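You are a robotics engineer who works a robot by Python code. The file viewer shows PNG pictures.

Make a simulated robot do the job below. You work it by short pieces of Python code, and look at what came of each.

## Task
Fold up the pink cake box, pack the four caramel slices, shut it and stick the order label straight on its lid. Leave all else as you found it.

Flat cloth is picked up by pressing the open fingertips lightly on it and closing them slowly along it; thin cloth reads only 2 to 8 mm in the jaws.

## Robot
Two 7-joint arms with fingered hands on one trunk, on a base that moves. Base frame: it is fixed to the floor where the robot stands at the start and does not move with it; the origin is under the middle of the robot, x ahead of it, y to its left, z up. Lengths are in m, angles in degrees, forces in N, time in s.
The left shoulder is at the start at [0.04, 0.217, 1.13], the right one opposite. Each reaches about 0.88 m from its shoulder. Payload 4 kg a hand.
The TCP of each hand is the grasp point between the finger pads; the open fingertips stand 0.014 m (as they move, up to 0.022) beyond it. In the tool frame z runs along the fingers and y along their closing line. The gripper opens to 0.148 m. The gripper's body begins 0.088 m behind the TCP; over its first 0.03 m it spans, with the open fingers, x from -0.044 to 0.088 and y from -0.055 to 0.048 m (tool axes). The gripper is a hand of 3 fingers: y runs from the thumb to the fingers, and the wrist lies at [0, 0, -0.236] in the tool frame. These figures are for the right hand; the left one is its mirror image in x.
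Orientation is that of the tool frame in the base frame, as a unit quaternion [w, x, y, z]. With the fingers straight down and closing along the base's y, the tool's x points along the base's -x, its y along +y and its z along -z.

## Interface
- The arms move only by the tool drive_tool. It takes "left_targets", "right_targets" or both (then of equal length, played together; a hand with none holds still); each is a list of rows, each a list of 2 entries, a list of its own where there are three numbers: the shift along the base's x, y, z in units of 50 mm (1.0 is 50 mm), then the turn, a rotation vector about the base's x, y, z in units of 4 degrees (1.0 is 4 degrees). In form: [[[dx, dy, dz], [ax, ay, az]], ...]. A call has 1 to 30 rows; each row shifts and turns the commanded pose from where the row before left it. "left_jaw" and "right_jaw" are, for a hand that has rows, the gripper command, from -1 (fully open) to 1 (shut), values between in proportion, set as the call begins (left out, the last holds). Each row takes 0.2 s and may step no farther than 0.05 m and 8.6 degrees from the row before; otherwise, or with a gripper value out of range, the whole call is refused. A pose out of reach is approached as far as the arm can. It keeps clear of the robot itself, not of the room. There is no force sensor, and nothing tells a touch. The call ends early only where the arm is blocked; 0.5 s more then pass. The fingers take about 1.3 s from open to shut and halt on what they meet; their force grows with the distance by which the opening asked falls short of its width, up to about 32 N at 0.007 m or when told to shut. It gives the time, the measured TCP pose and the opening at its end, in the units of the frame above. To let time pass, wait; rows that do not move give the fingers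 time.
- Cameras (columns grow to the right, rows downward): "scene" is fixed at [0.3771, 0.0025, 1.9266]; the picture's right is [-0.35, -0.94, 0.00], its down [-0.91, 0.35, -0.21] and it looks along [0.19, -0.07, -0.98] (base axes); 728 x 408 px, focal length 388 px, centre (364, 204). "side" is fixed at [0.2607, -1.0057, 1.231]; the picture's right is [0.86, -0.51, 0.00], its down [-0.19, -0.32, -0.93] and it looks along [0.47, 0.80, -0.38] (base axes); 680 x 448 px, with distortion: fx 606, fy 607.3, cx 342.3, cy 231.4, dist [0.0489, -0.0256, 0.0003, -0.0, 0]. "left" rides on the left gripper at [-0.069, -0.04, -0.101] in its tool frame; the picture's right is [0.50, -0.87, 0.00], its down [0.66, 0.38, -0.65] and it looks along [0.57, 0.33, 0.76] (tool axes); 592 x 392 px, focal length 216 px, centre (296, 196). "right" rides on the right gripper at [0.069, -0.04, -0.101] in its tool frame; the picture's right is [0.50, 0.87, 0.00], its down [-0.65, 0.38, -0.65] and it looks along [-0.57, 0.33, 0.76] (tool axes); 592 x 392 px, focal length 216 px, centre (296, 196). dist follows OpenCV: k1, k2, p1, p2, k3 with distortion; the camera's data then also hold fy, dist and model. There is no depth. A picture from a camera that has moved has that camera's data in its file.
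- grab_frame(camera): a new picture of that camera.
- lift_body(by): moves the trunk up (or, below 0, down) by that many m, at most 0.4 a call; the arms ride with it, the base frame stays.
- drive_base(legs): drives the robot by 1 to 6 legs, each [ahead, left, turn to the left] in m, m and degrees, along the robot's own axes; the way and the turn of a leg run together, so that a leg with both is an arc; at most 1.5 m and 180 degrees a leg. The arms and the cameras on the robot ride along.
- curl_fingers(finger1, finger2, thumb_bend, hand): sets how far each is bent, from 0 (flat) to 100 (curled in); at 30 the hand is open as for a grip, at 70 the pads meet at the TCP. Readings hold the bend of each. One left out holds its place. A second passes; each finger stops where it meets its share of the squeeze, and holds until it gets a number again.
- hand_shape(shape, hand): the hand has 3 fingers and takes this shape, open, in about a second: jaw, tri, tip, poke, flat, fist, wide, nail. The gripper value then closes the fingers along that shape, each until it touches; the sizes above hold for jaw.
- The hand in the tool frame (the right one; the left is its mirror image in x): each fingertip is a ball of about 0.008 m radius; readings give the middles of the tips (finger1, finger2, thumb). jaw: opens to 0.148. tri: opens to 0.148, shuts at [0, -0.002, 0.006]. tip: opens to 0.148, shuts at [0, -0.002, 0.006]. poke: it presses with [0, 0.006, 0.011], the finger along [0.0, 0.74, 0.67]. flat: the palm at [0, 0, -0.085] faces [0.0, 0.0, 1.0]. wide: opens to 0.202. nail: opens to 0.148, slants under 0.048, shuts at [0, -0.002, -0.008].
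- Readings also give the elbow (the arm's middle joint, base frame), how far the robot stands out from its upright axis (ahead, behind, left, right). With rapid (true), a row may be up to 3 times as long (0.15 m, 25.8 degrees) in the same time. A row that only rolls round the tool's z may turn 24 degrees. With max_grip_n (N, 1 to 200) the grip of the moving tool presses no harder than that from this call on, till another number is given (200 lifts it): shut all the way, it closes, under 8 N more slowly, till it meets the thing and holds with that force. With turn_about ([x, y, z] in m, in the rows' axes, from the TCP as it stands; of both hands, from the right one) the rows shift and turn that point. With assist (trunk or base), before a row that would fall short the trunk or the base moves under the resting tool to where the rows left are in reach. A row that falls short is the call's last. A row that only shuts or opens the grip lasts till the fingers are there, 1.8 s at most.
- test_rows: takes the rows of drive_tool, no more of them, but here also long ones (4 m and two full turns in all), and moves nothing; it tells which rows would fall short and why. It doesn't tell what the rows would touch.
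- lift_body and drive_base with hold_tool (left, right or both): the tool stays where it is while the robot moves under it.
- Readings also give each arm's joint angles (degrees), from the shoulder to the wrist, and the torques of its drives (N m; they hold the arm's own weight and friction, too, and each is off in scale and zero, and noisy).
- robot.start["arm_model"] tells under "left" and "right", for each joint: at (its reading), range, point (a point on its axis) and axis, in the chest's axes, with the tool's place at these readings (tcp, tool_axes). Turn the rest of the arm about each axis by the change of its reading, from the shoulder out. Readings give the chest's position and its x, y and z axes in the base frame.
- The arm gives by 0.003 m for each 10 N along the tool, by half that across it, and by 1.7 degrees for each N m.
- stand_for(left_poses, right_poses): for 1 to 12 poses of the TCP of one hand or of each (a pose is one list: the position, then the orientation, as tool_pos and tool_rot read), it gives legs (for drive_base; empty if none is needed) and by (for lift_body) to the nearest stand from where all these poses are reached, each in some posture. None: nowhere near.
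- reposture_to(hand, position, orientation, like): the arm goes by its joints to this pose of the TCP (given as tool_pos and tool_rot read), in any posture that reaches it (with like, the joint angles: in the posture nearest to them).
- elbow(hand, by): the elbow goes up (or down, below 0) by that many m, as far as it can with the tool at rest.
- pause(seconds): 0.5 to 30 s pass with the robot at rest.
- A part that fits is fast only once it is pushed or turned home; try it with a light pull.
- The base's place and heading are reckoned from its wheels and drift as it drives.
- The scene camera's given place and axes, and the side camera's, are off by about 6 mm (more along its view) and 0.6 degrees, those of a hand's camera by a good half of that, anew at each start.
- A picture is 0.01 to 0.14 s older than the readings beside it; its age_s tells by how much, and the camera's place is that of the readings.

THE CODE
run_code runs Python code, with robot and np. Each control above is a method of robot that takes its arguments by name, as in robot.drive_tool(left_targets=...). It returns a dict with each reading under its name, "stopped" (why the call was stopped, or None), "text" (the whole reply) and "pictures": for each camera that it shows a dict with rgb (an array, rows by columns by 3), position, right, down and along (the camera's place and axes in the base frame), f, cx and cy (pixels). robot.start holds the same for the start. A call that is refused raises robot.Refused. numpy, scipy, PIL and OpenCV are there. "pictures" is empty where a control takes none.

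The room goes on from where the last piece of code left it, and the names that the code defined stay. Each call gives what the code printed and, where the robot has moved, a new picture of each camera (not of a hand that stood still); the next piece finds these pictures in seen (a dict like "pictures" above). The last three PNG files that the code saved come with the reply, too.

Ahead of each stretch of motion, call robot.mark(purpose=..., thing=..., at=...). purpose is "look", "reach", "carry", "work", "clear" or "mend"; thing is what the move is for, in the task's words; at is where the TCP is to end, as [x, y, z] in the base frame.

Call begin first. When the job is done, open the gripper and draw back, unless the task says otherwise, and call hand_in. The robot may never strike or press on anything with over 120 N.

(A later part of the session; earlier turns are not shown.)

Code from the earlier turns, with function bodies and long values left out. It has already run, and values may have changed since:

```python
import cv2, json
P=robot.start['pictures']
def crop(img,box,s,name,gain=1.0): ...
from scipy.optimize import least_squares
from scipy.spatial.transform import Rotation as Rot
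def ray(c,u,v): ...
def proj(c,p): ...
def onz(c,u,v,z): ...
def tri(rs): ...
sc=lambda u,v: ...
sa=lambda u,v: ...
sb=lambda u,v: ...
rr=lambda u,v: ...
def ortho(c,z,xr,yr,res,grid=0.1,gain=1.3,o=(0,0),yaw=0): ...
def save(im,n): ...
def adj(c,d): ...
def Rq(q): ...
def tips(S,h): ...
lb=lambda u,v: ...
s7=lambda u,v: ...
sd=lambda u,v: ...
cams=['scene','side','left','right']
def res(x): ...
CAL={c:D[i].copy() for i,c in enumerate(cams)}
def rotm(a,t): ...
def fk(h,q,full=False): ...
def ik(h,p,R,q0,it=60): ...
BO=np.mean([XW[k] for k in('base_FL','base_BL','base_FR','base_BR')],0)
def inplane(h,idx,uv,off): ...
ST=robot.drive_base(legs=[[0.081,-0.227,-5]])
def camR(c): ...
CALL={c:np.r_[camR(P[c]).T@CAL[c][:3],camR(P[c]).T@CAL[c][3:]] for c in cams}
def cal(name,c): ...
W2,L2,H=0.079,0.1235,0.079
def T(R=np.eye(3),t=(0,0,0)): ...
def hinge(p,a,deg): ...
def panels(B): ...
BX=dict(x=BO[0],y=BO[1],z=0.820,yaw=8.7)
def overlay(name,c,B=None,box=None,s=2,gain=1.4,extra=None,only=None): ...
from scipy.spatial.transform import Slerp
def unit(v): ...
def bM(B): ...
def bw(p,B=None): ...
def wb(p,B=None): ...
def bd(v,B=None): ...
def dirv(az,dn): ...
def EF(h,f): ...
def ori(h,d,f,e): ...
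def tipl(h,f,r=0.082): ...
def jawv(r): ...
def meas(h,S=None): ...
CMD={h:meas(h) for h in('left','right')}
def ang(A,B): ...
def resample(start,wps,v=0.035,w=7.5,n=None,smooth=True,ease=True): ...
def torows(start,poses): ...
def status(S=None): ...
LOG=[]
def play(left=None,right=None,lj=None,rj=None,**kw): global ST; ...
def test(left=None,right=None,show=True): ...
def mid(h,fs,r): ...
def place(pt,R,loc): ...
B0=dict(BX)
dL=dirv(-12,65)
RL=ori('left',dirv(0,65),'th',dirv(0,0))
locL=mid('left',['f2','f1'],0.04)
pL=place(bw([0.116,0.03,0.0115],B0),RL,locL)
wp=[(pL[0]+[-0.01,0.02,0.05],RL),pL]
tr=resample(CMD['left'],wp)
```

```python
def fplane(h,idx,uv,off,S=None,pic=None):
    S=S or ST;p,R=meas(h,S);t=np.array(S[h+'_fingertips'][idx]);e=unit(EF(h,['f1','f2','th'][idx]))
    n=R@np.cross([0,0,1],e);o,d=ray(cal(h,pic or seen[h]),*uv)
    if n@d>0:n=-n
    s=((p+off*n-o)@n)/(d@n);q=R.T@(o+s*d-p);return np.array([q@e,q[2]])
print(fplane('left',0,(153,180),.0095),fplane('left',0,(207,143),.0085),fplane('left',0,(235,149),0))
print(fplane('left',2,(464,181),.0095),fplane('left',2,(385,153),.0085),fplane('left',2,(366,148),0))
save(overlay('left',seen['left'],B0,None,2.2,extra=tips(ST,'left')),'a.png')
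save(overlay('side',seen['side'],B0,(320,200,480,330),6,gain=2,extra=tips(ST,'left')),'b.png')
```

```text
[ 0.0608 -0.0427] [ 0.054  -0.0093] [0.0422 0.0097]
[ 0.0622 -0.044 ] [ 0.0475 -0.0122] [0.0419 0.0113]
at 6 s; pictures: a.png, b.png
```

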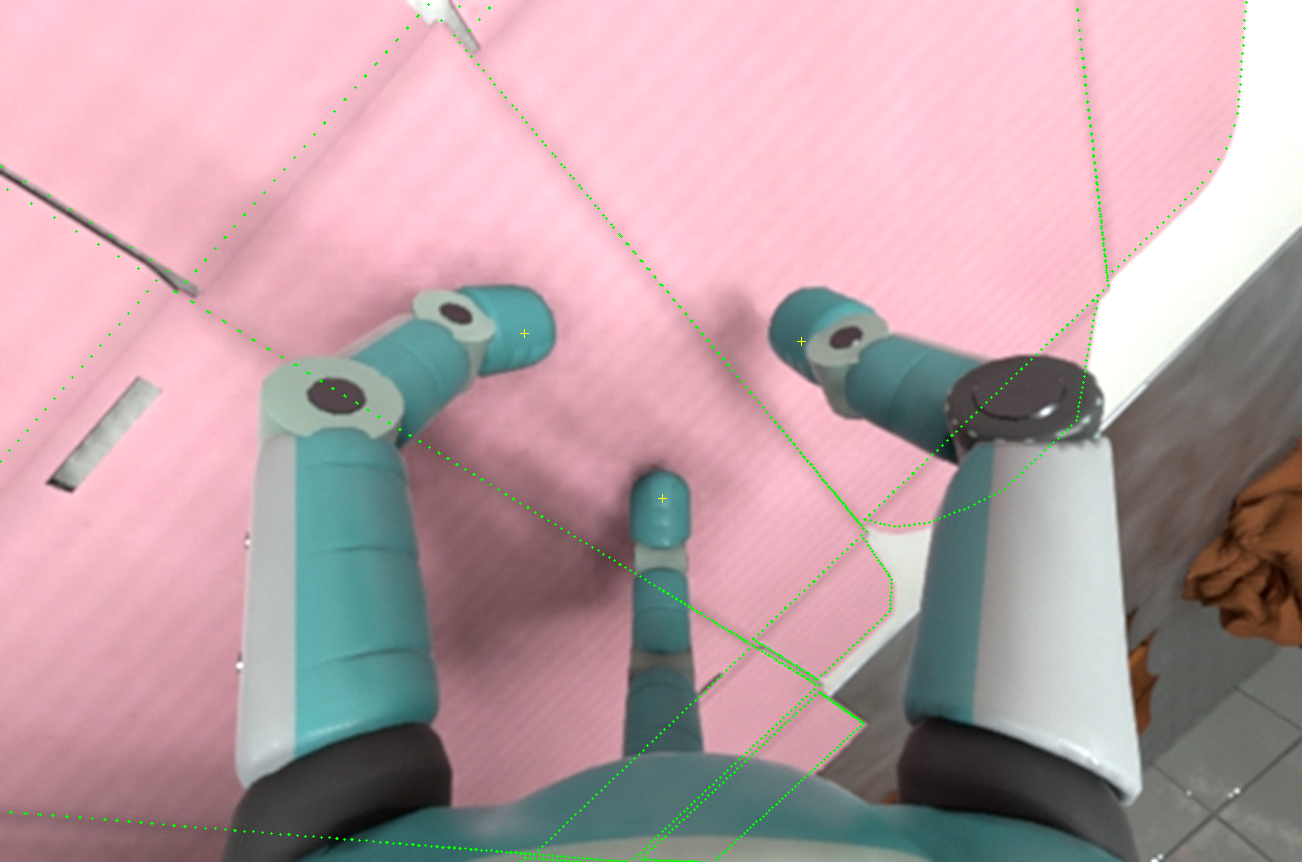

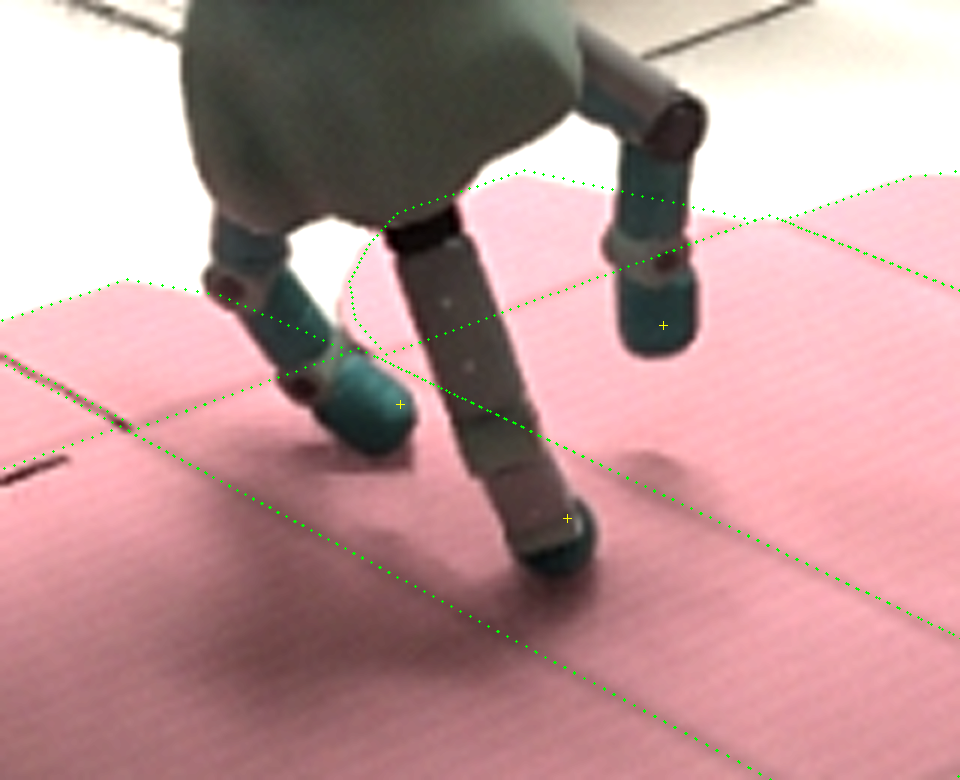

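```python
robot.mark(purpose='work',thing='pink cake box, press the back wall down',at=list(CMD['left'][0]+[0,0,-0.004]))
p,R=CMD['left']
play(left=[(p+[0,0,-0.002],R),(p+[0,0,-0.004],R)]);status();print(ST['left_fingertips'])
```

```text
t 7.0 stopped: None
left pos [ 0.7447 -0.3658  0.8451] err mm [-1.5  0.6  3.7] deg 0.4 open 0.0636 bend [53.0, 54.0, 53.0] 
   q [84.3, -9.0, -93.7, 45.1, -139.6, 85.5, 39.2] tq [15.02, 0.28, 2.34, 0.08, 0.23, -0.32, 0.04] 
   tips(box) [[0.1205, 0.0642, 0.0124], [0.1099, -0.0036, 0.0115], [0.1675, 0.0212, 0.0365]]
right pos [ 0.4469 -0.4905  1.0857] err mm [ 0.   1.2 -0.4] deg 0.2 open 0.148 bend [30.0, 30.0, 30.0] 
   q [107.9, 46.3, -74.8, 115.3, -119.9, 140.3, 110.6] tq [13.56, -1.11, 5.46, -1.44, -0.12, 0.02, -0.08] 
   tips(box) [[-0.2419, 0.006, 0.2596], [-0.1044, -0.0266, 0.2594], [-0.2032, -0.1312, 0.2592]]
[[-0.0348, 0.019, 0.0053], [0.0338, 0.0191, 0.0059], [0.0002, -0.0394, 0.0058]]
at 7 s; pictures: scene, side
```

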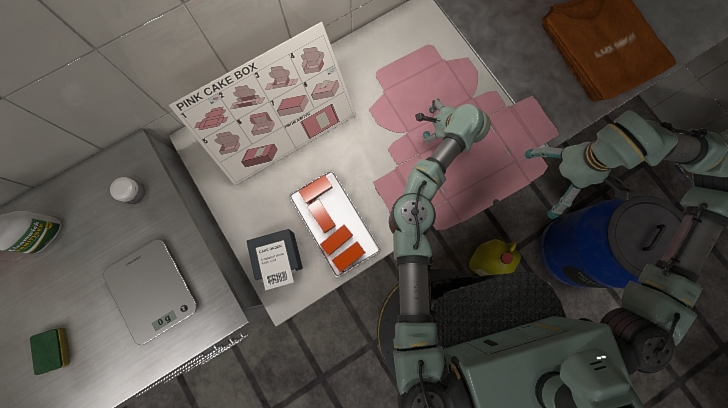

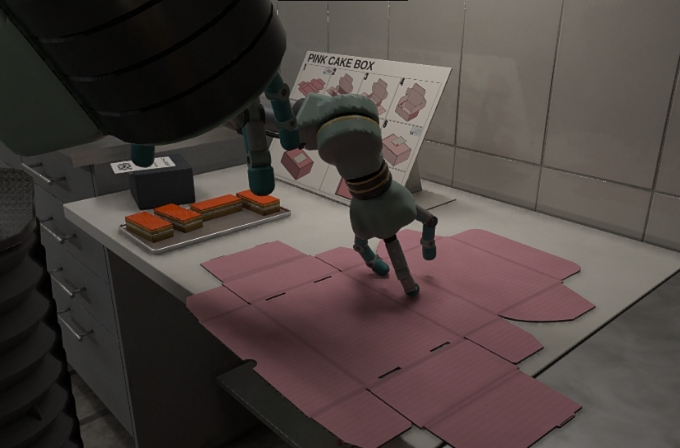

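```python
def chest(S=None):
    S=S or ST;return np.array(S['chest position']),np.array(S['chest axes']).T
def fingerpts(r):
    a=np.clip((0.082-r)/0.074,0,1)
    J2=np.array([np.interp(a,[0,.57,1],[.0665,.061,.045]),np.interp(a,[0,.57,1],[-.045,-.043,-.04])])
    J3=np.array([np.interp(a,[0,.57,1],[.079,.052,.024]),np.interp(a,[0,.57,1],[-.0137,-.010,-.009])])
    return np.array([[.030,-.096],J2,J3,[r+.0015,.0075]])
def spheres(h,pose,r=0.082,q=None):
    p,R=pose;out=[];rs=r if np.ndim(r) else [r]*3
    for f,rr_ in zip(('f1','f2','th'),rs):
        e=unit(EF(h,f));F=fingerpts(rr_);F=F[:,:1]*e+F[:,1:]*[0,0,1.]
        for k,(a,b) in enumerate(zip(F[:-1],F[1:])):
            n=[6,4,3][k]
            for t in np.linspace(0,1,n+1)[1:]: out.append((f+str(k),a+(b-a)*t,[.012,.011,.0105][k]))
        out.append(('palm',e*0.024+[0,0,-.11],.026))
    out+=[('palm',np.array([0,0,-.128]),.042),('neck',np.array([0,0,-.165]),.034),('wrist',np.array([0,0,-.205]),.05),('wrist',np.array([0,0,-.24]),.058)]
    c=unit(EF(h,'cam'));out+=[('cam',c*0.084+[0,0,-.108],.018),('cam',c*0.06+[0,0,-.112],.012)]
    out=[(n,p+R@x,s) for n,x,s in out]
    if q is not None:
        c0,Rc=chest();ps=fk(h,q,True)[2]@Rc.T+c0
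        for t in np.linspace(0,1,7): out.append(('fore',ps[5]+(ps[3]-ps[5])*t,.05+.02*(t>.7)))
        for t in np.linspace(0,1,6): out.append(('upper',ps[1]+(ps[3]-ps[1])*t,.055))
    return out
def armq(h,poses,q0=None):
    c0,Rc=chest();q=np.array(q0 if q0 is not None else ST[h+'_joint angles']);qs=[];es=[]
    for p,R in poses:
        q,e=ik(h,Rc.T@(p-c0),Rc.T@R,q);qs.append(q);es.append(e)
    return np.array(qs),np.array(es)
def polydist(X,M,poly):
    Y=(X-M[:3,3])@M[:3,:3];xy=Y[:,:2];a=poly;b=np.roll(poly,-1,0);ab=b-a
    t=np.clip(((xy[:,None]-a)*ab).sum(-1)/(ab*ab).sum(-1),0,1);d=np.linalg.norm(xy[:,None]-a-t[...,None]*ab,axis=-1).min(1)
    cr=ab[:,0]*(xy[:,None,1]-a[:,1])-ab[:,1]*(xy[:,None,0]-a[:,0]);ins=(cr>=-1e-9).all(1)|(cr<=1e-9).all(1)
    return np.hypot(np.where(ins,0,d),Y[:,2]+0.0012)-0.0012
TE=np.array([np.cos(np.radians(11.6)),np.sin(np.radians(11.6)),0]);TE0=bw([-0.1155,0,0],B0)@TE;ZT=0.8175
def clear(sp,B,other=None,lim=0.012):
    X=np.array([s[1] for s in sp]);r=np.array([s[2] for s in sp]);res={}
    def add(n,d):
        i=d.argmin()
        if d[i]<lim: res[n]='%s %.0f'%(sp[i][0],d[i]*1000)
    if B:
        for n,(q,M,poly) in panels(B).items(): add(n,polydist(X,M,poly)-r)
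    add('table',np.hypot(np.maximum(TE0-X@TE,0),np.maximum(np.maximum(X[:,2]-ZT,ZT-0.03-X[:,2]),0))-r)
    if other:
        Y=np.array([s[1] for s in other]);r2=np.array([s[2] for s in other])
        dd=(np.linalg.norm(X[:,None]-Y,axis=-1)-r2).min(1)-r;i=dd.argmin()
        if dd[i]<lim+0.02: res['other']='%s %.0f'%(sp[i][0],dd[i]*1000)
    return res
c1=bw([-0.0665,0,0],B0)+0.04*np.array([-TE[1],TE[0],0])
B1=dict(x=c1[0],y=c1[1],z=0.820,yaw=11.6);print(B1,TE0-c1@TE)
def carry(pose,Ba,Bb):
    Ra,ta=bM(Ba);Rb,tb=bM(Bb);return (Rb@Ra.T@(pose[0]-ta)+tb,Rb@Ra.T@pose[1])
pL1=carry(CMD['left'],B0,B1);pL1=(pL1[0]+[0,0,-0.0005],pL1[1])
RR=ori('right',dirv(11.6+55,0),'th',[0,0,-1]);locT=tipl('right','th')
pre=place(bw([-0.182,-0.125,-0.034],B1),RR,locT)
sc0=place(bw([-0.133,-0.055,-0.034],B1),RR,locT)
Rm=Slerp([0,1],Rot.from_matrix([CMD['right'][1],RR]))(0.6).as_matrix()
trR=resample(CMD['right'],[(pre[0]+[0.01,-0.01,0.085],Rm),pre])
trL=resample(CMD['left'],[pL1],n=10)
qs,es=armq('right',trR);print(len(trR),es.max(),qs[-1])
for i,(ps_,q) in enumerate(zip(trR,qs)): print(i,clear(spheres('right',ps_,q=q),B1,lim=0.03),end=';')
def Tarc(th,B,rho=0.212,v=-0.055,off=0.013):
    t=np.radians(th);return bw([0.079-rho*np.cos(t)-off*np.sin(t),v,rho*np.sin(t)-off*np.cos(t)],B)
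r=test(left=trL,right=[trR[i] for i in range(0,len(trR),2)]+[pre,sc0]+[place(Tarc(t,B1),RR,locT) for t in(10,20,30,45)])
```

```text
{'x': np.float64(0.5467509822431695), 'y': np.float64(-0.38443597234204707), 'z': 0.82, 'yaw': 11.6} -0.04893724850202513
14 0.0002842128869860521 [ 25.834   81.5912 -71.7711 102.3926  -5.8509  67.2854  19.5945]
0 {};1 {};2 {};3 {};4 {};5 {};6 {};7 {};8 {};9 {};10 {'eFR': 'th2 24'};11 {'F': 'th2 24', 'eFR': 'th2 22'};12 {'F': 'th2 24', 'eFR': 'th2 26'};13 {'F': 'th2 30'};every row is in reach
left fingertips at the last pose, as now bent (base frame): [[0.651, -0.295, 0.829], [0.654, -0.363, 0.829], [0.706, -0.327, 0.854]]
right fingertips at the last pose, as now bent (base frame): [[0.412, -0.424, 1.085], [0.543, -0.481, 1.085], [0.477, -0.453, 0.962]]
at 7 s; pictures: scene, side
```

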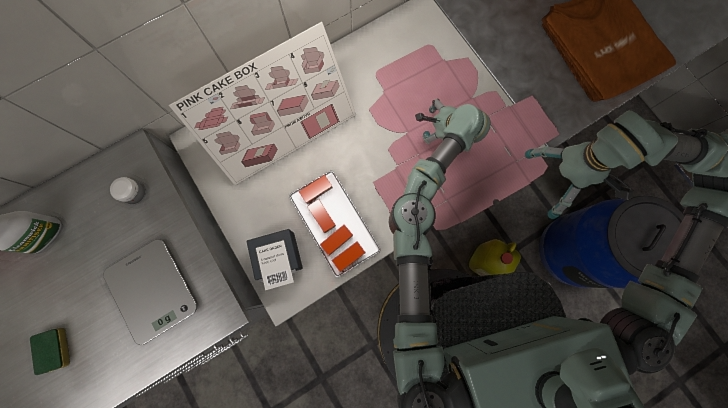

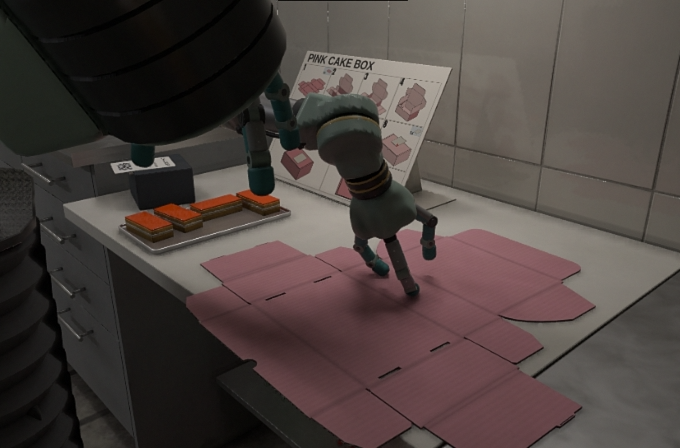

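```python
robot.mark(purpose='work',thing='pink cake box, slide it to the table edge',at=list(pL1[0]))
play(left=trL,right=trR);BX=dict(B1);status()
```

```text
t 11.0 stopped: None
left pos [ 0.6706 -0.3314  0.8462] err mm [ 0.7 -0.5  5.3] deg 0.4 open 0.0632 bend [53.0, 53.0, 53.0] 
   q [87.4, 2.8, -99.0, 78.3, -144.8, 94.0, 60.2] tq [13.01, -0.43, 3.23, 1.05, 1.28, 0.59, 0.02] 
   tips(box) [[0.1213, 0.0632, 0.0118], [0.1111, -0.005, 0.0121], [0.1696, 0.0211, 0.0379]]
right pos [ 0.3892 -0.5475  0.8698] err mm [-2.   1.5  1.8] deg 0.3 open 0.148 bend [30.0, 30.0, 30.0] 
   q [27.7, 83.0, -74.7, 104.3, -4.2, 66.7, 18.0] tq [6.26, 14.13, 5.15, 2.54, 0.45, 0.79, 0.0] 
   tips(box) [[-0.2409, -0.0826, 0.0913], [-0.1254, -0.164, 0.0919], [-0.1836, -0.1225, -0.033]]
at 11 s; pictures: scene, right, left, side
```

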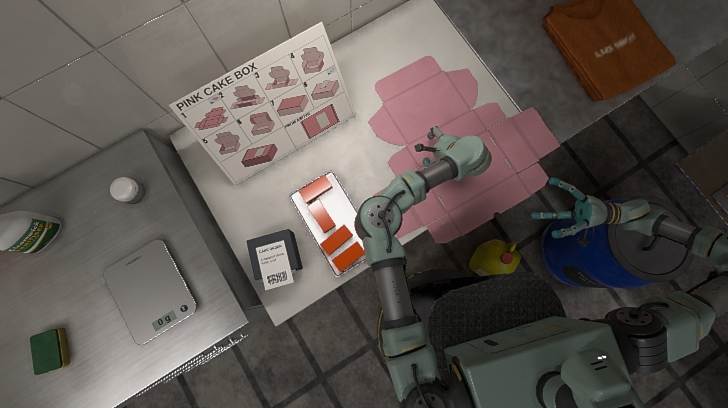

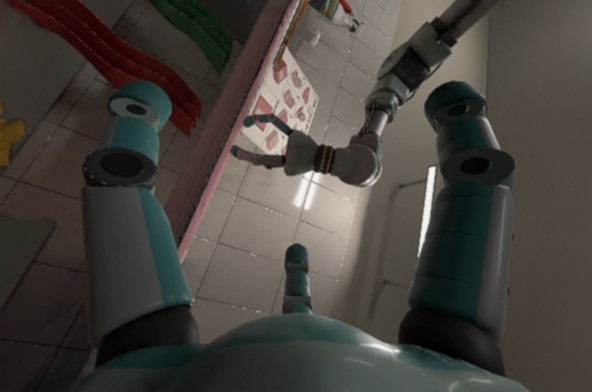

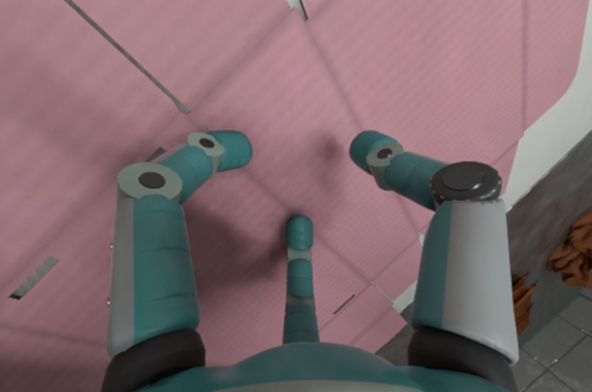

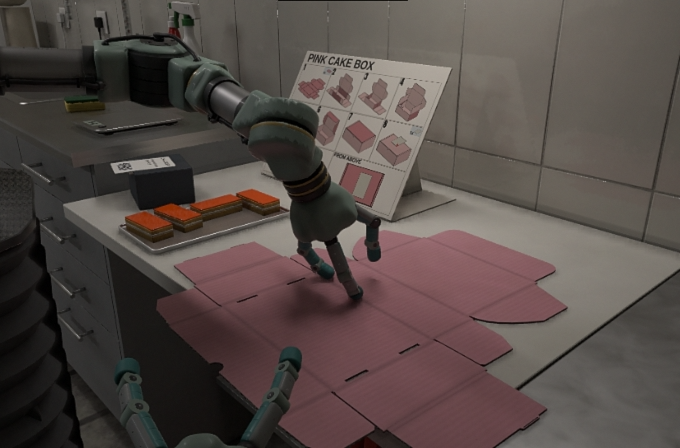

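```python
from scipy import ndimage as ndi
def pinkness(img):
    f=img.astype(float)+4;r,g,b=f[...,0],f[...,1],f[...,2]
    return ((r/g>1.2)&(r/g<2.1)&(b/g>0.97)&(r>28))
def handr(h,S=None): return [float(np.hypot(*t[:2])) for t in (S or ST)[h+'_fingertips']]
def robmask(name,c,S=None,grow=3):
    S=S or ST;m=np.zeros(c['rgb'].shape[:2],np.uint8)
    for h in('left','right'):
        for n,x,r in spheres(h,meas(h,S),handr(h,S),S[h+'_joint angles']):
            if h==name and n in('cam','wrist','neck'):continue
            z=(x-c['position'])@c['along']
            if z>0.02:
                u,v=proj(c,x)[0]
                if abs(u)<3000 and abs(v)<3000: cv2.circle(m,(int(u),int(v)),int(r/z*c['f']*1.15+grow),1,-1)
    if name in('left','right'): m[335:]=1
    return m>0
def edgepts(B,step=0.006):
    out=[];idx=[]
    for n,(q,M,poly) in panels(B).items():
        for i in range(len(q)):
            k=max(2,int(np.linalg.norm(poly[i]-poly[(i+1)%len(q)])/step));t=(np.arange(k)+.5)/k
            out.append(q[i]+t[:,None]*(q[(i+1)%len(q)]-q[i]));idx+=[n]*k
    return np.concatenate(out),np.array(idx)
def fitbox(B,keys,pics,S=None,iters=(10,5,3),verbose=True):
    B=dict(B);data=[]
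    for name,c in pics.items():
        c=cal(name,c);pm=ndi.binary_closing(ndi.binary_opening(pinkness(c['rgb']),iterations=1),iterations=2)
        sdf=np.where(pm,-(ndi.distance_transform_edt(pm)-.5),ndi.distance_transform_edt(~pm)-.5)
        data.append((name,c,ndi.gaussian_filter(sdf,0.7),robmask(name,c,S)))
    scale=np.array([0.001 if k in'xyz' else (0.4 if k=='yaw' else 1.) for k in keys])
    for lim in iters:
        X,idx=edgepts(B);sel=[]
        for name,c,sdf,rm in data:
            hh,ww=rm.shape;m=np.zeros((hh*2,ww*2),np.uint8)
            for n,(q,M,poly) in panels(B).items():
                if ((q-c['position'])@c['along']).min()>0.01: cv2.fillPoly(m,[np.round(np.clip(proj(c,q),-1e4,1e4)*2-.5).astype(np.int32)],1)
            m=ndi.binary_closing(m,iterations=4);inner=ndi.binary_erosion(m,iterations=2,border_value=1)
            uv=proj(c,X);ok=((X-c['position'])@c['along']>0.02)&(uv[:,0]>4)&(uv[:,0]<ww-4)&(uv[:,1]>4)&(uv[:,1]<hh-4)
            i=np.where(ok)[0];U=uv[i].astype(int);U2=(uv[i]*2).astype(int)
            i=i[~rm[U[:,1],U[:,0]]&~inner[U2[:,1],U2[:,0]]&(abs(sdf[U[:,1],U[:,0]])<lim*1.5)];sel.append(i)
        x0=np.array([B.get(k,0.) for k in keys])
        def f(x):
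            Bn=dict(B,**dict(zip(keys,x0+x*scale)));Xn,_=edgepts(Bn);r=[x*0.02]
            for (name,c,sdf,rm),i in zip(data,sel):
                uv=proj(c,Xn[i])-.5;r.append(ndi.map_coordinates(sdf,[uv[:,1],uv[:,0]],order=1,mode='nearest'))
            return np.concatenate(r)
        s=least_squares(f,np.zeros(len(keys)),loss='cauchy',f_scale=lim/3,diff_step=None,jac=lambda x:np.array([(f(x+e*.3)-f(x-e*.3))/.6 for e in np.eye(len(x))]).T,max_nfev=25)
        B.update({k:float(v) for k,v in zip(keys,x0+s.x*scale)})
    if verbose:
        sdv=np.sqrt(np.diag(np.linalg.inv(s.jac.T@s.jac)))*scale
        print({k:(round(B[k],4 if k in'xyz' else 1),round(float(e),4 if k in'xyz' else 1)) for k,e in zip(keys,sdv)},[len(i) for i in sel],'med %.2f'%np.median(abs(s.fun)))
    return B
Bg=dict(B1,x=0.575,y=-0.395,yaw=7)
for cs in(['scene'],['side'],['scene','side','left']):
    Bf=fitbox(Bg,['x','y','yaw'],{c:seen[c] for c in cs},iters=(20,10,5,3))
save(overlay('scene',seen['scene'],Bf,(350,40,600,260),4),'a.png')
save(overlay('left',seen['left'],Bf,None,1.6),'b.png')
print(wb(tips(ST,'left'),Bf),wb(tips(ST,'right'),Bf))
```

```text
{'x': (0.5836, 0.0003), 'y': (-0.3989, 0.0005), 'yaw': (9.2, 0.1)} [292] med 0.34
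{'x': (0.5844, 0.0002), 'y': (-0.3978, 0.0003), 'yaw': (9.2, 0.1)} [286] med 0.48
{'x': (0.5846, 0.0002), 'y': (-0.398, 0.0002), 'yaw': (9.0, 0.1)} [293, 288, 55] med 0.51
[[0.0831 0.0879 0.0118]
 [0.076  0.0192 0.0121]
 [0.1332 0.048  0.0379]] [[-0.2722 -0.0739  0.0913]
 [-0.1532 -0.1501  0.0919]
 [-0.2133 -0.1113 -0.033 ]]
at 11 s; pictures: a.png, b.png
```

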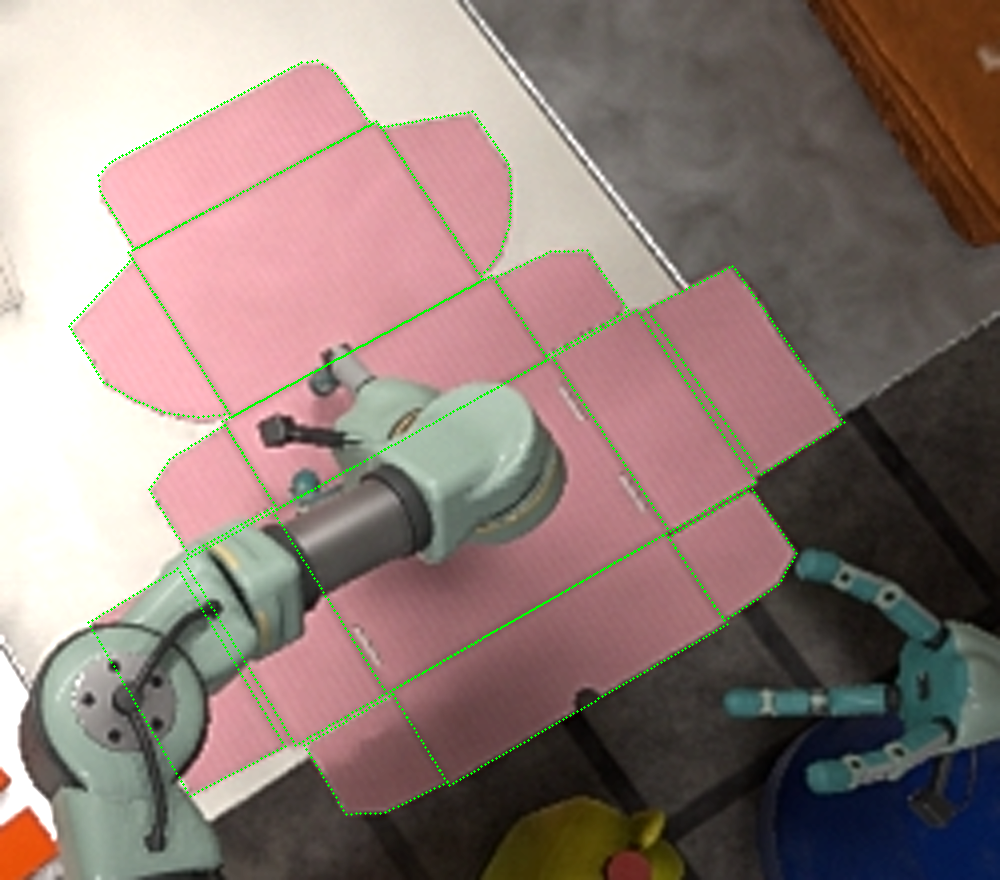

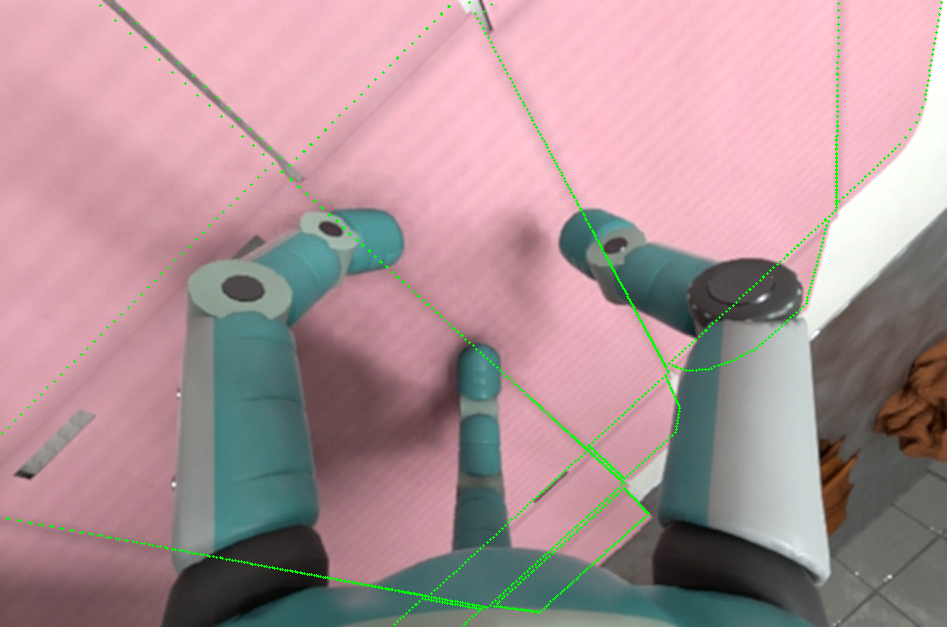

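```python
BX=dict(Bf);BX['yaw']=9.1;B1a=dict(BX)
RR=ori('right',dirv(9.1+45,0),'th',[0,0,-1])
pin=place(bw([-0.139,-0.04,0.0015]),RR,np.array([0,0,0.006]))
pre=(pin[0]-RR[:,2]*0.04+[0,0,0.008],RR)
trR=resample(CMD['right'],[pre,pin],v=0.025)
pull=(pin[0]+bd([-0.036,0,0]),RR)
print([clear(spheres('right',p,0.06),BX) for p in trR],clear(spheres('right',pin,0.0125),BX))
c1=bw([-0.036,0,0]);B1=dict(BX,x=c1[0],y=c1[1])
def about(pose,pt,axis,deg):
    R=rotm(axis,np.radians(deg));return (np.array(pt)+R@(pose[0]-pt),R@pose[1])
arc=[about(pull,bw([W2,0,-0.001],B1),bd([0,1,0]),t) for t in np.arange(5,51,5)]
r=test(right=trR+[pull]+arc)
qs,es=armq('right',arc);spL=spheres('left',CMD['left'],0.04,ST['left_joint angles'])
for t,p,q in zip(np.arange(5,51,5),arc,qs): print(t,clear(spheres('right',p,0.0125,q),None,spL),clear(spL,dict(B1,tilt=t,B=t),lim=0.03))
```

```text
[{}, {}, {}, {}, {}, {}] {'F': 'f12 -2'}
every row is in reach
right fingertips at the last pose, as now bent (base frame): [[0.486, -0.401, 1.053], [0.566, -0.49, 0.976], [0.433, -0.46, 0.936]]
5 {} {'base': 'f21 16', 'B': 'f12 -5', 'lid': 'th2 21', 'eBL': 'f11 16', 'oL': 'f11 30', 'table': 'f12 -3'}
10 {} {'base': 'f21 16', 'B': 'f12 -5', 'lid': 'th2 21', 'eBL': 'f11 16', 'oL': 'f11 30', 'table': 'f12 -3'}
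15 {} {'base': 'f21 16', 'B': 'f12 -5', 'lid': 'th2 21', 'eBL': 'f11 16', 'table': 'f12 -3'}
20 {} {'base': 'f21 16', 'B': 'f22 -5', 'lid': 'th2 21', 'eBL': 'f11 16', 'table': 'f12 -3'}
25 {} {'base': 'f21 16', 'B': 'f22 -5', 'lid': 'th2 21', 'eBL': 'f11 16', 'table': 'f12 -3'}
30 {} {'base': 'f21 16', 'B': 'f12 -5', 'lid': 'th2 21', 'eBL': 'f11 16', 'table': 'f12 -3'}
35 {} {'base': 'f21 16', 'B': 'f12 -5', 'lid': 'th2 21', 'eBL': 'f11 16', 'table': 'f12 -3'}
40 {} {'base': 'f21 16', 'B': 'f12 -5', 'lid': 'th2 21', 'eBL': 'f11 16', 'table': 'f12 -3'}
45 {} {'base': 'f21 16', 'B': 'f12 -5', 'lid': 'th2 21', 'eBL': 'f11 16', 'table': 'f12 -3'}
50 {} {'base': 'f21 16', 'B': 'f12 -5', 'lid': 'th2 21', 'eBL': 'f11 16', 'oL': 'f10 29', 'table': 'f12 -3'}
at 11 s; pictures: scene, side
```

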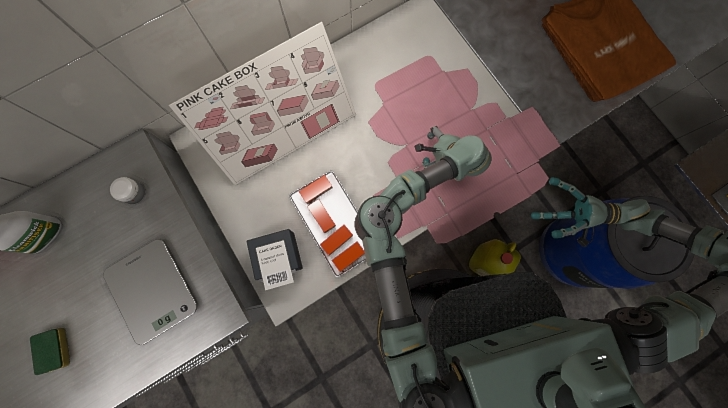

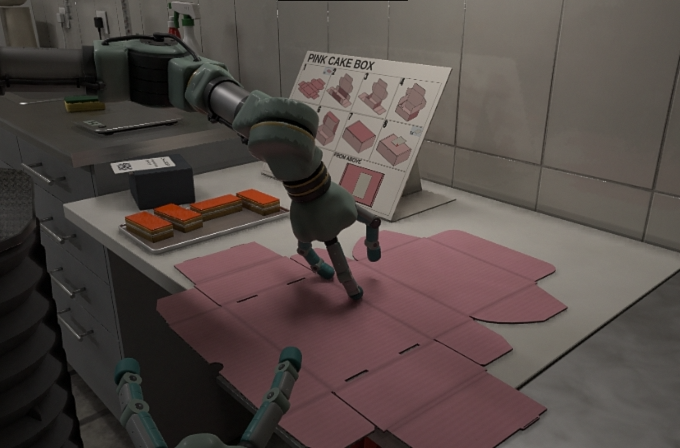

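```python
robot.mark(purpose='reach',thing='pink cake box, front wall',at=list(pin[0]))
play(right=trR,rj=jawv(0.04))
play(right=[pin],rj=1.0,max_grip_n=12);status();print(ST['right_fingertips'])
```

```text
t 15.4 stopped: None
left pos [ 0.6703 -0.3311  0.8462] err mm [ 0.4 -0.2  5.3] deg 0.5 open 0.0635 bend [53.0, 53.0, 53.0] 
   q [87.4, 2.6, -99.2, 78.1, -144.7, 94.2, 60.1] tq [13.5, -1.16, 2.86, 0.79, 1.08, 0.53, -0.08] 
   tips(box) [[0.0833, 0.088, 0.0115], [0.0758, 0.0195, 0.012], [0.133, 0.0482, 0.0379]]
right pos [ 0.4497 -0.4621  0.8236] err mm [-0.5  2.2  2.1] deg 0.2 open 0.0036 bend [70.0, 71.0, 68.0] 
   q [24.2, 69.5, -73.1, 110.7, 22.7, 39.2, 3.9] tq [6.51, 11.27, 3.49, 3.79, -0.13, 0.56, -0.05] 
   tips(box) [[-0.1443, -0.0337, 0.0068], [-0.1354, -0.0405, 0.0076], [-0.1404, -0.0385, -0.0061]]
[[0.0065, 0.0032, 0.0052], [-0.0046, 0.004, 0.0067], [0.0003, -0.0097, 0.0046]]
at 15 s; pictures: scene, right, side
```

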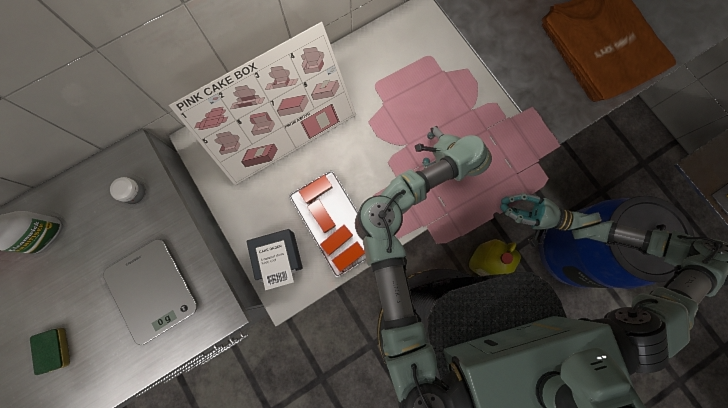

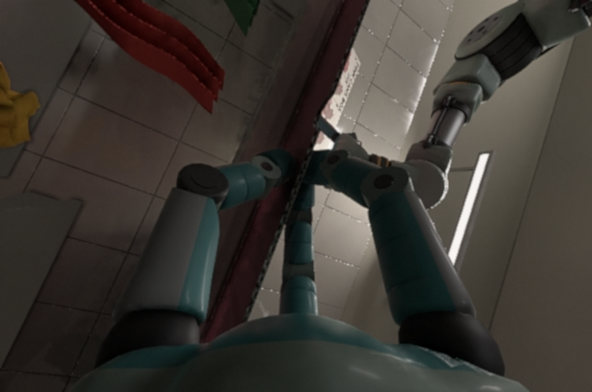

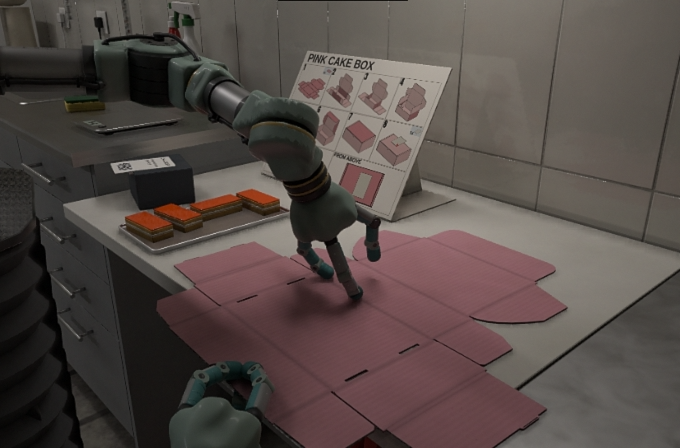

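```python
pH=CMD['left'];up=(pH[0]+[0,0,0.013],pH[1])
robot.mark(purpose='work',thing='pink cake box, pull it to the table edge',at=list(pull[0]))
tR=resample(pin,[pull],n=5)
pH2=(pH[0]+bd([0,-0.01,0.0005]),pH[1]);up2=(pH2[0]+[0,0,0.011],pH[1])
play(left=[(pH[0]+[0,0,0.007],pH[1]),up]+resample(up,[up2],n=5)+[(pH2[0]+[0,0,0.004],pH[1]),pH2],right=[pin,pin]+tR)
status()
```

```text
t 17.6 stopped: None
left pos [ 0.6679 -0.3396  0.8458] err mm [-3.6  1.2  4.4] deg 0.2 open 0.0636 bend [53.0, 53.0, 53.0] 
   q [87.2, 1.2, -99.0, 76.3, -144.2, 94.0, 59.7] tq [14.86, 0.39, 3.78, -0.59, -0.14, -0.42, -0.05] 
   tips(box) [[0.0799, 0.0812, 0.0117], [0.072, 0.0121, 0.0133], [0.1294, 0.0402, 0.0372]]
right pos [ 0.4141 -0.4669  0.8221] err mm [-0.5  3.1  0.6] deg 0.2 open 0.0033 bend [71.0, 71.0, 68.0] 
   q [18.6, 72.7, -72.1, 113.8, 23.7, 42.2, -2.0] tq [5.45, 11.93, 2.56, 3.75, -0.44, 0.71, 0.0] 
   tips(box) [[-0.181, -0.0338, 0.0053], [-0.1722, -0.0387, 0.0064], [-0.1763, -0.0376, -0.0076]]
at 18 s; pictures: scene, right, left, side
```

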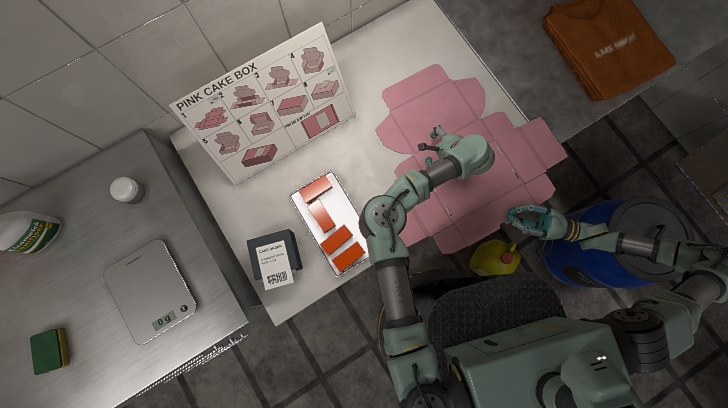

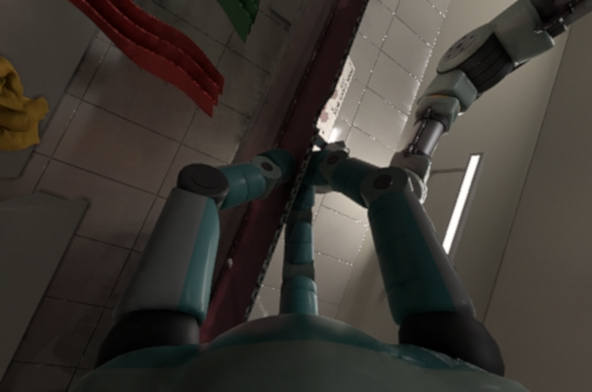

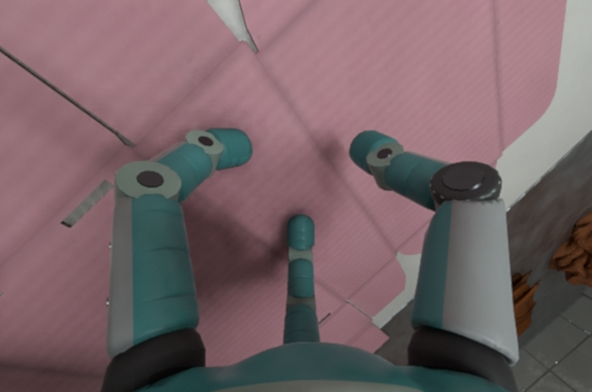

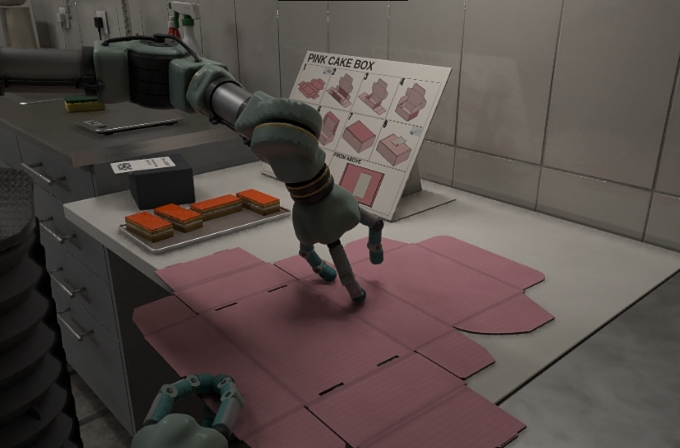

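```python
BX=fitbox(B1,['x','y','yaw'],{c:seen[c] for c in('scene','side','left')});print(wb(tips(ST,'left')),wb(tips(ST,'right')),TE0-bw([0,0,0])@TE)
```

```text
{'x': (0.5493, 0.0002), 'y': (-0.4056, 0.0003), 'yaw': (8.6, 0.1)} [276, 248, 56] med 0.41
[[0.1151 0.0841 0.0117]
 [0.1079 0.015  0.0133]
 [0.165  0.0436 0.0372]] [[-0.1447 -0.0332  0.0053]
 [-0.1358 -0.038   0.0064]
 [-0.1399 -0.037  -0.0076]] -0.047220005389932485
at 18 s; pictures: none, as the robot has not moved
```

```python
B1=dict(BX);pull=CMD['right']
ths=[2.5,7,12,17,22,27,32,37,42,47,51.5,55]
arc=[about(pull,bw([W2,0,-0.001]),bd([0,1,0]),t) for t in ths]
qs,es=armq('right',arc);spL=spheres('left',meas('left'),0.04,ST['left_joint angles'])
print(clear(spheres('right',arc[-1],0.0125,qs[-1]),None,spL,lim=.03),clear(spL,dict(B1,tilt=55,B=55),lim=0.03))
r=test(right=arc)
robot.mark(purpose='work',thing='pink cake box, crease the back wall',at=list(arc[-1][0]))
play(right=arc);status()
```

```text
{} {'base': 'f20 15', 'B': 'f22 -0', 'lid': 'th2 26', 'eBL': 'f11 23', 'oL': 'f10 29', 'table': 'f22 2'}
every row is in reach
right fingertips at the last pose, as now bent (base frame): [[0.509, -0.446, 1.006], [0.515, -0.451, 0.999], [0.501, -0.451, 0.994]]
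t 20.7 stopped: None
left pos [ 0.6712 -0.3392  0.8475] err mm [-0.3  1.6  6.1] deg 0.1 open 0.0623 bend [53.0, 53.0, 53.0] 
   q [87.4, 1.4, -98.8, 76.6, -144.2, 94.0, 59.7] tq [13.58, 0.21, 3.53, 0.34, 0.3, -0.12, -0.05] 
   tips(box) [[0.1172, 0.082, 0.0137], [0.1121, 0.0149, 0.0139], [0.1684, 0.0434, 0.0388]]
right pos [ 0.5082 -0.4553  1.0043] err mm [-2.   0.3  2.2] deg 0.2 open 0.0031 bend [71.0, 71.0, 68.0] 
   q [116.1, 67.9, -120.6, 118.6, -55.1, 40.4, 164.6] tq [12.46, -4.18, 7.62, 0.63, 0.66, -0.39, 0.06] 
   tips(box) [[-0.0465, -0.0358, 0.1877], [-0.0403, -0.0428, 0.1803], [-0.0543, -0.0395, 0.1763]]
at 21 s; pictures: scene, right, side
```

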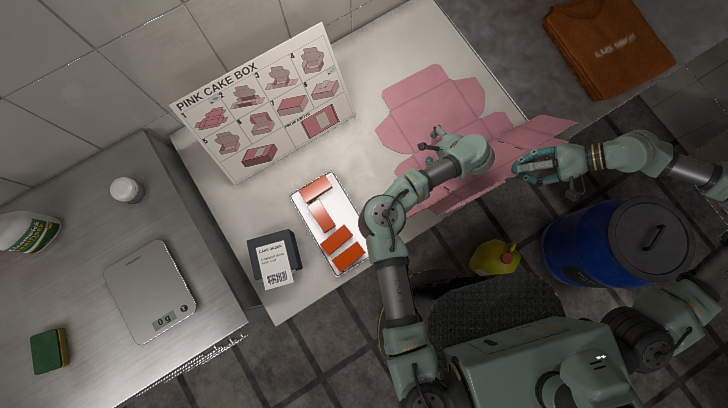

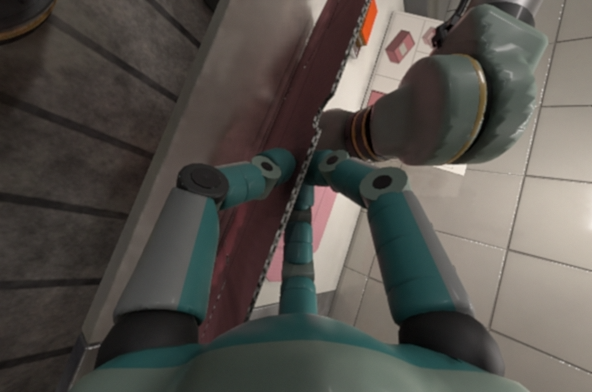

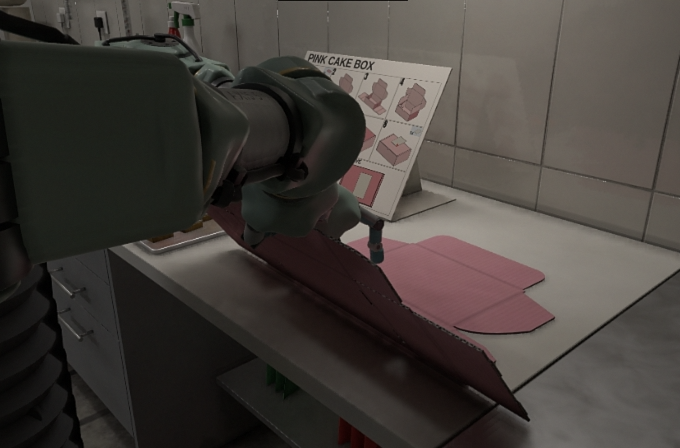

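```python
RH=ori('left',dirv(-15,52),'th',dirv(-15,0))
hold=place(bw([0.0,0.05,0.008]),RH,locL)
back=[about(pull,bw([W2,0,-0.001]),bd([0,1,0]),t) for t in [53,49,44,39,33,27,21,15,10,5,2,0]]
p0,R0=CMD['left']
Rm=Slerp([0,1],Rot.from_matrix([R0,RH]))([0.1,0.45,0.9]).as_matrix()
wl=[place(bw([0.108,0.05,0.04]),Rm[0],locL),place(bw([0.06,0.05,0.068]),Rm[1],locL),place(bw([0.008,0.05,0.045]),Rm[2],locL),place(bw([0.0,0.05,0.02]),RH,locL)]
trL=resample(CMD['left'],wl,n=12)+[(hold[0]+[0,0,0.004],RH),hold]
ql,el=armq('left',trL);qr,er=armq('right',back);print(el.max(),ql[-1])
for i,t in enumerate([53,49,44,39,33,27,21,15,10,5,2,0,0,0]):
    sp=spheres('left',trL[i],0.04,ql[i]);j=min(i,11)
    print(t,clear(sp,dict(B1,tilt=t,B=55),spheres('right',back[j],0.0125,qr[j]),lim=0.015))
for b in(100,110,115): print(b,clear(spheres('left',hold,0.04,ql[-1]),dict(B1,B=b),lim=0.015))
r=test(left=trL,right=back)
```

```text
0.00024158763905219582 [  93.3323    1.264  -112.794   110.1666 -161.       92.9648   83.3202]
53 {'B': 'f12 4', 'table': 'f12 8'}
49 {'B': 'f12 15'}
44 {}
39 {}
33 {}
27 {}
21 {}
15 {}
10 {}
5 {}
2 {'base': 'f22 14'}
0 {'base': 'f12 8', 'table': 'f12 10'}
0 {'base': 'f12 -0', 'table': 'f12 2'}
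0 {'base': 'f12 -4', 'table': 'f12 -2'}
100 {'base': 'f12 -4', 'B': 'th1 13', 'lid': 'th1 15', 'table': 'f12 -2'}
110 {'base': 'f12 -4', 'B': 'th1 1', 'lid': 'th0 0', 'fL': 'cam 1', 'table': 'f12 -2'}
115 {'base': 'f12 -4', 'B': 'th1 -6', 'lid': 'th0 -9', 'fL': 'cam -13', 'table': 'f12 -2'}
every row is in reach
left fingertips at the last pose, as now bent (base frame): [[0.548, -0.321, 0.829], [0.532, -0.387, 0.83], [0.585, -0.366, 0.866]]
right fingertips at the last pose, as now bent (base frame): [[0.41, -0.461, 0.826], [0.42, -0.466, 0.826], [0.416, -0.464, 0.812]]
at 21 s; pictures: scene, side
```

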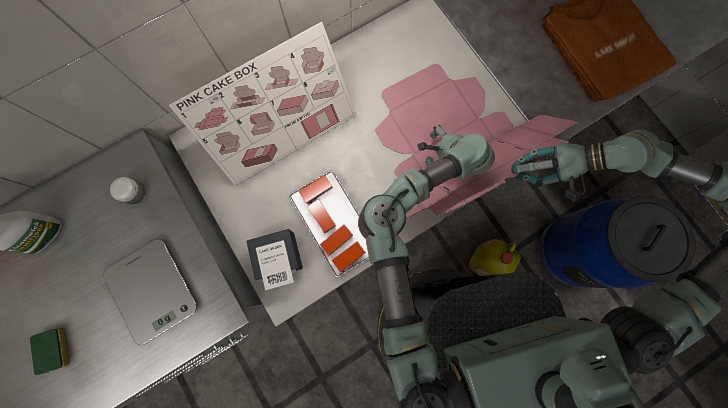

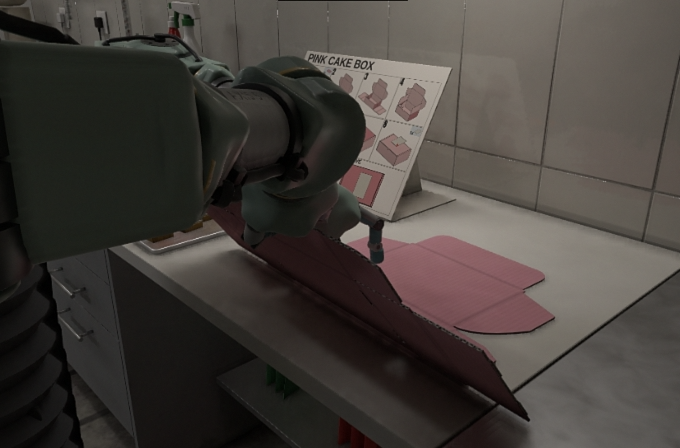

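```python
hold=place(bw([-0.006,0.05,0.008]),RH,locL)
wl[2]=place(bw([0.004,0.05,0.045]),Rm[2],locL);wl[3]=place(bw([-0.006,0.05,0.02]),RH,locL)
trL=resample(CMD['left'],wl,n=12)+[(hold[0]+[0,0,0.004],RH),hold]
robot.mark(purpose='work',thing='pink cake box, lay the base flat and hold it',at=list(hold[0]))
play(left=trL,right=back);status()
```

```text
t 24.2 stopped: None
left pos [ 0.5453 -0.359   0.8486] err mm [-2.3  1.1  3.6] deg 0.2 open 0.0629 bend [53.0, 53.0, 53.0] 
   q [95.8, 0.2, -114.5, 113.0, -160.4, 93.2, 87.0] tq [13.37, 1.52, 3.18, -0.64, 0.08, -0.23, -0.01] 
   tips(box) [[0.0079, 0.0832, 0.0123], [-0.0218, 0.0187, 0.012], [0.0345, 0.0325, 0.0484]]
right pos [ 0.4118 -0.468   0.822 ] err mm [-2.8  2.   0.5] deg 0.3 open 0.0031 bend [71.0, 71.0, 68.0] 
   q [15.9, 72.7, -69.2, 114.2, 23.0, 41.6, -1.3] tq [5.17, 12.05, 2.84, 3.92, -0.4, 0.49, 0.04] 
   tips(box) [[-0.1471, -0.034, 0.0052], [-0.1382, -0.04, 0.0063], [-0.1423, -0.0378, -0.0077]]
at 24 s; pictures: scene, right, left, side
```

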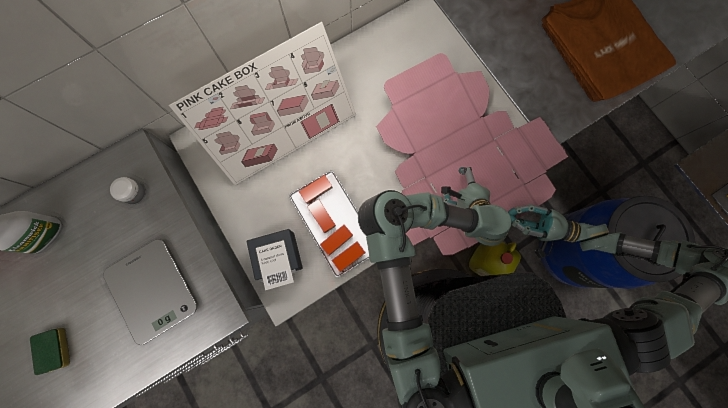

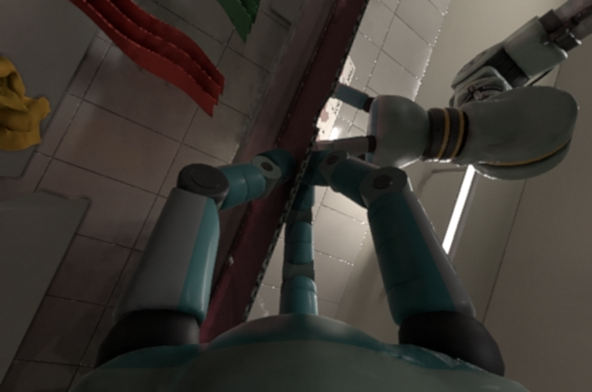

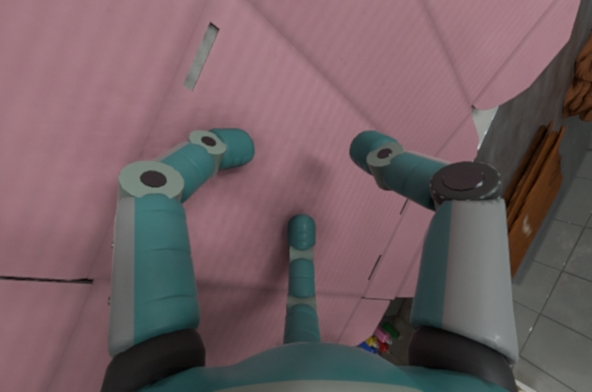

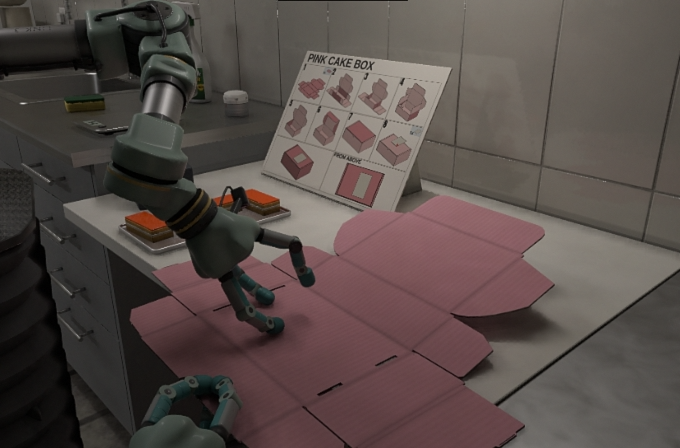

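```python
BX=fitbox(dict(B1,B=17,lid=-3),['x','y','yaw','B','lid','tuck','fL','fR','F'],{c:seen[c] for c in('scene','side')},iters=(20,10,5,3))
save(overlay('side',seen['side'],BX,(300,170,600,420),4,gain=1.8),'a.png')
```

```text
{'x': (0.5463, 0.0002), 'y': (-0.405, 0.0003), 'yaw': (9.0, 0.1), 'B': (15.5, 0.5), 'lid': (-1.6, 0.8), 'tuck': (0.2, 0.8), 'fL': (-0.7, 0.7), 'fR': (-1.3, 0.8), 'F': (0.1, 0.5)} [236, 240] med 0.32
at 24 s; pictures: a.png
```

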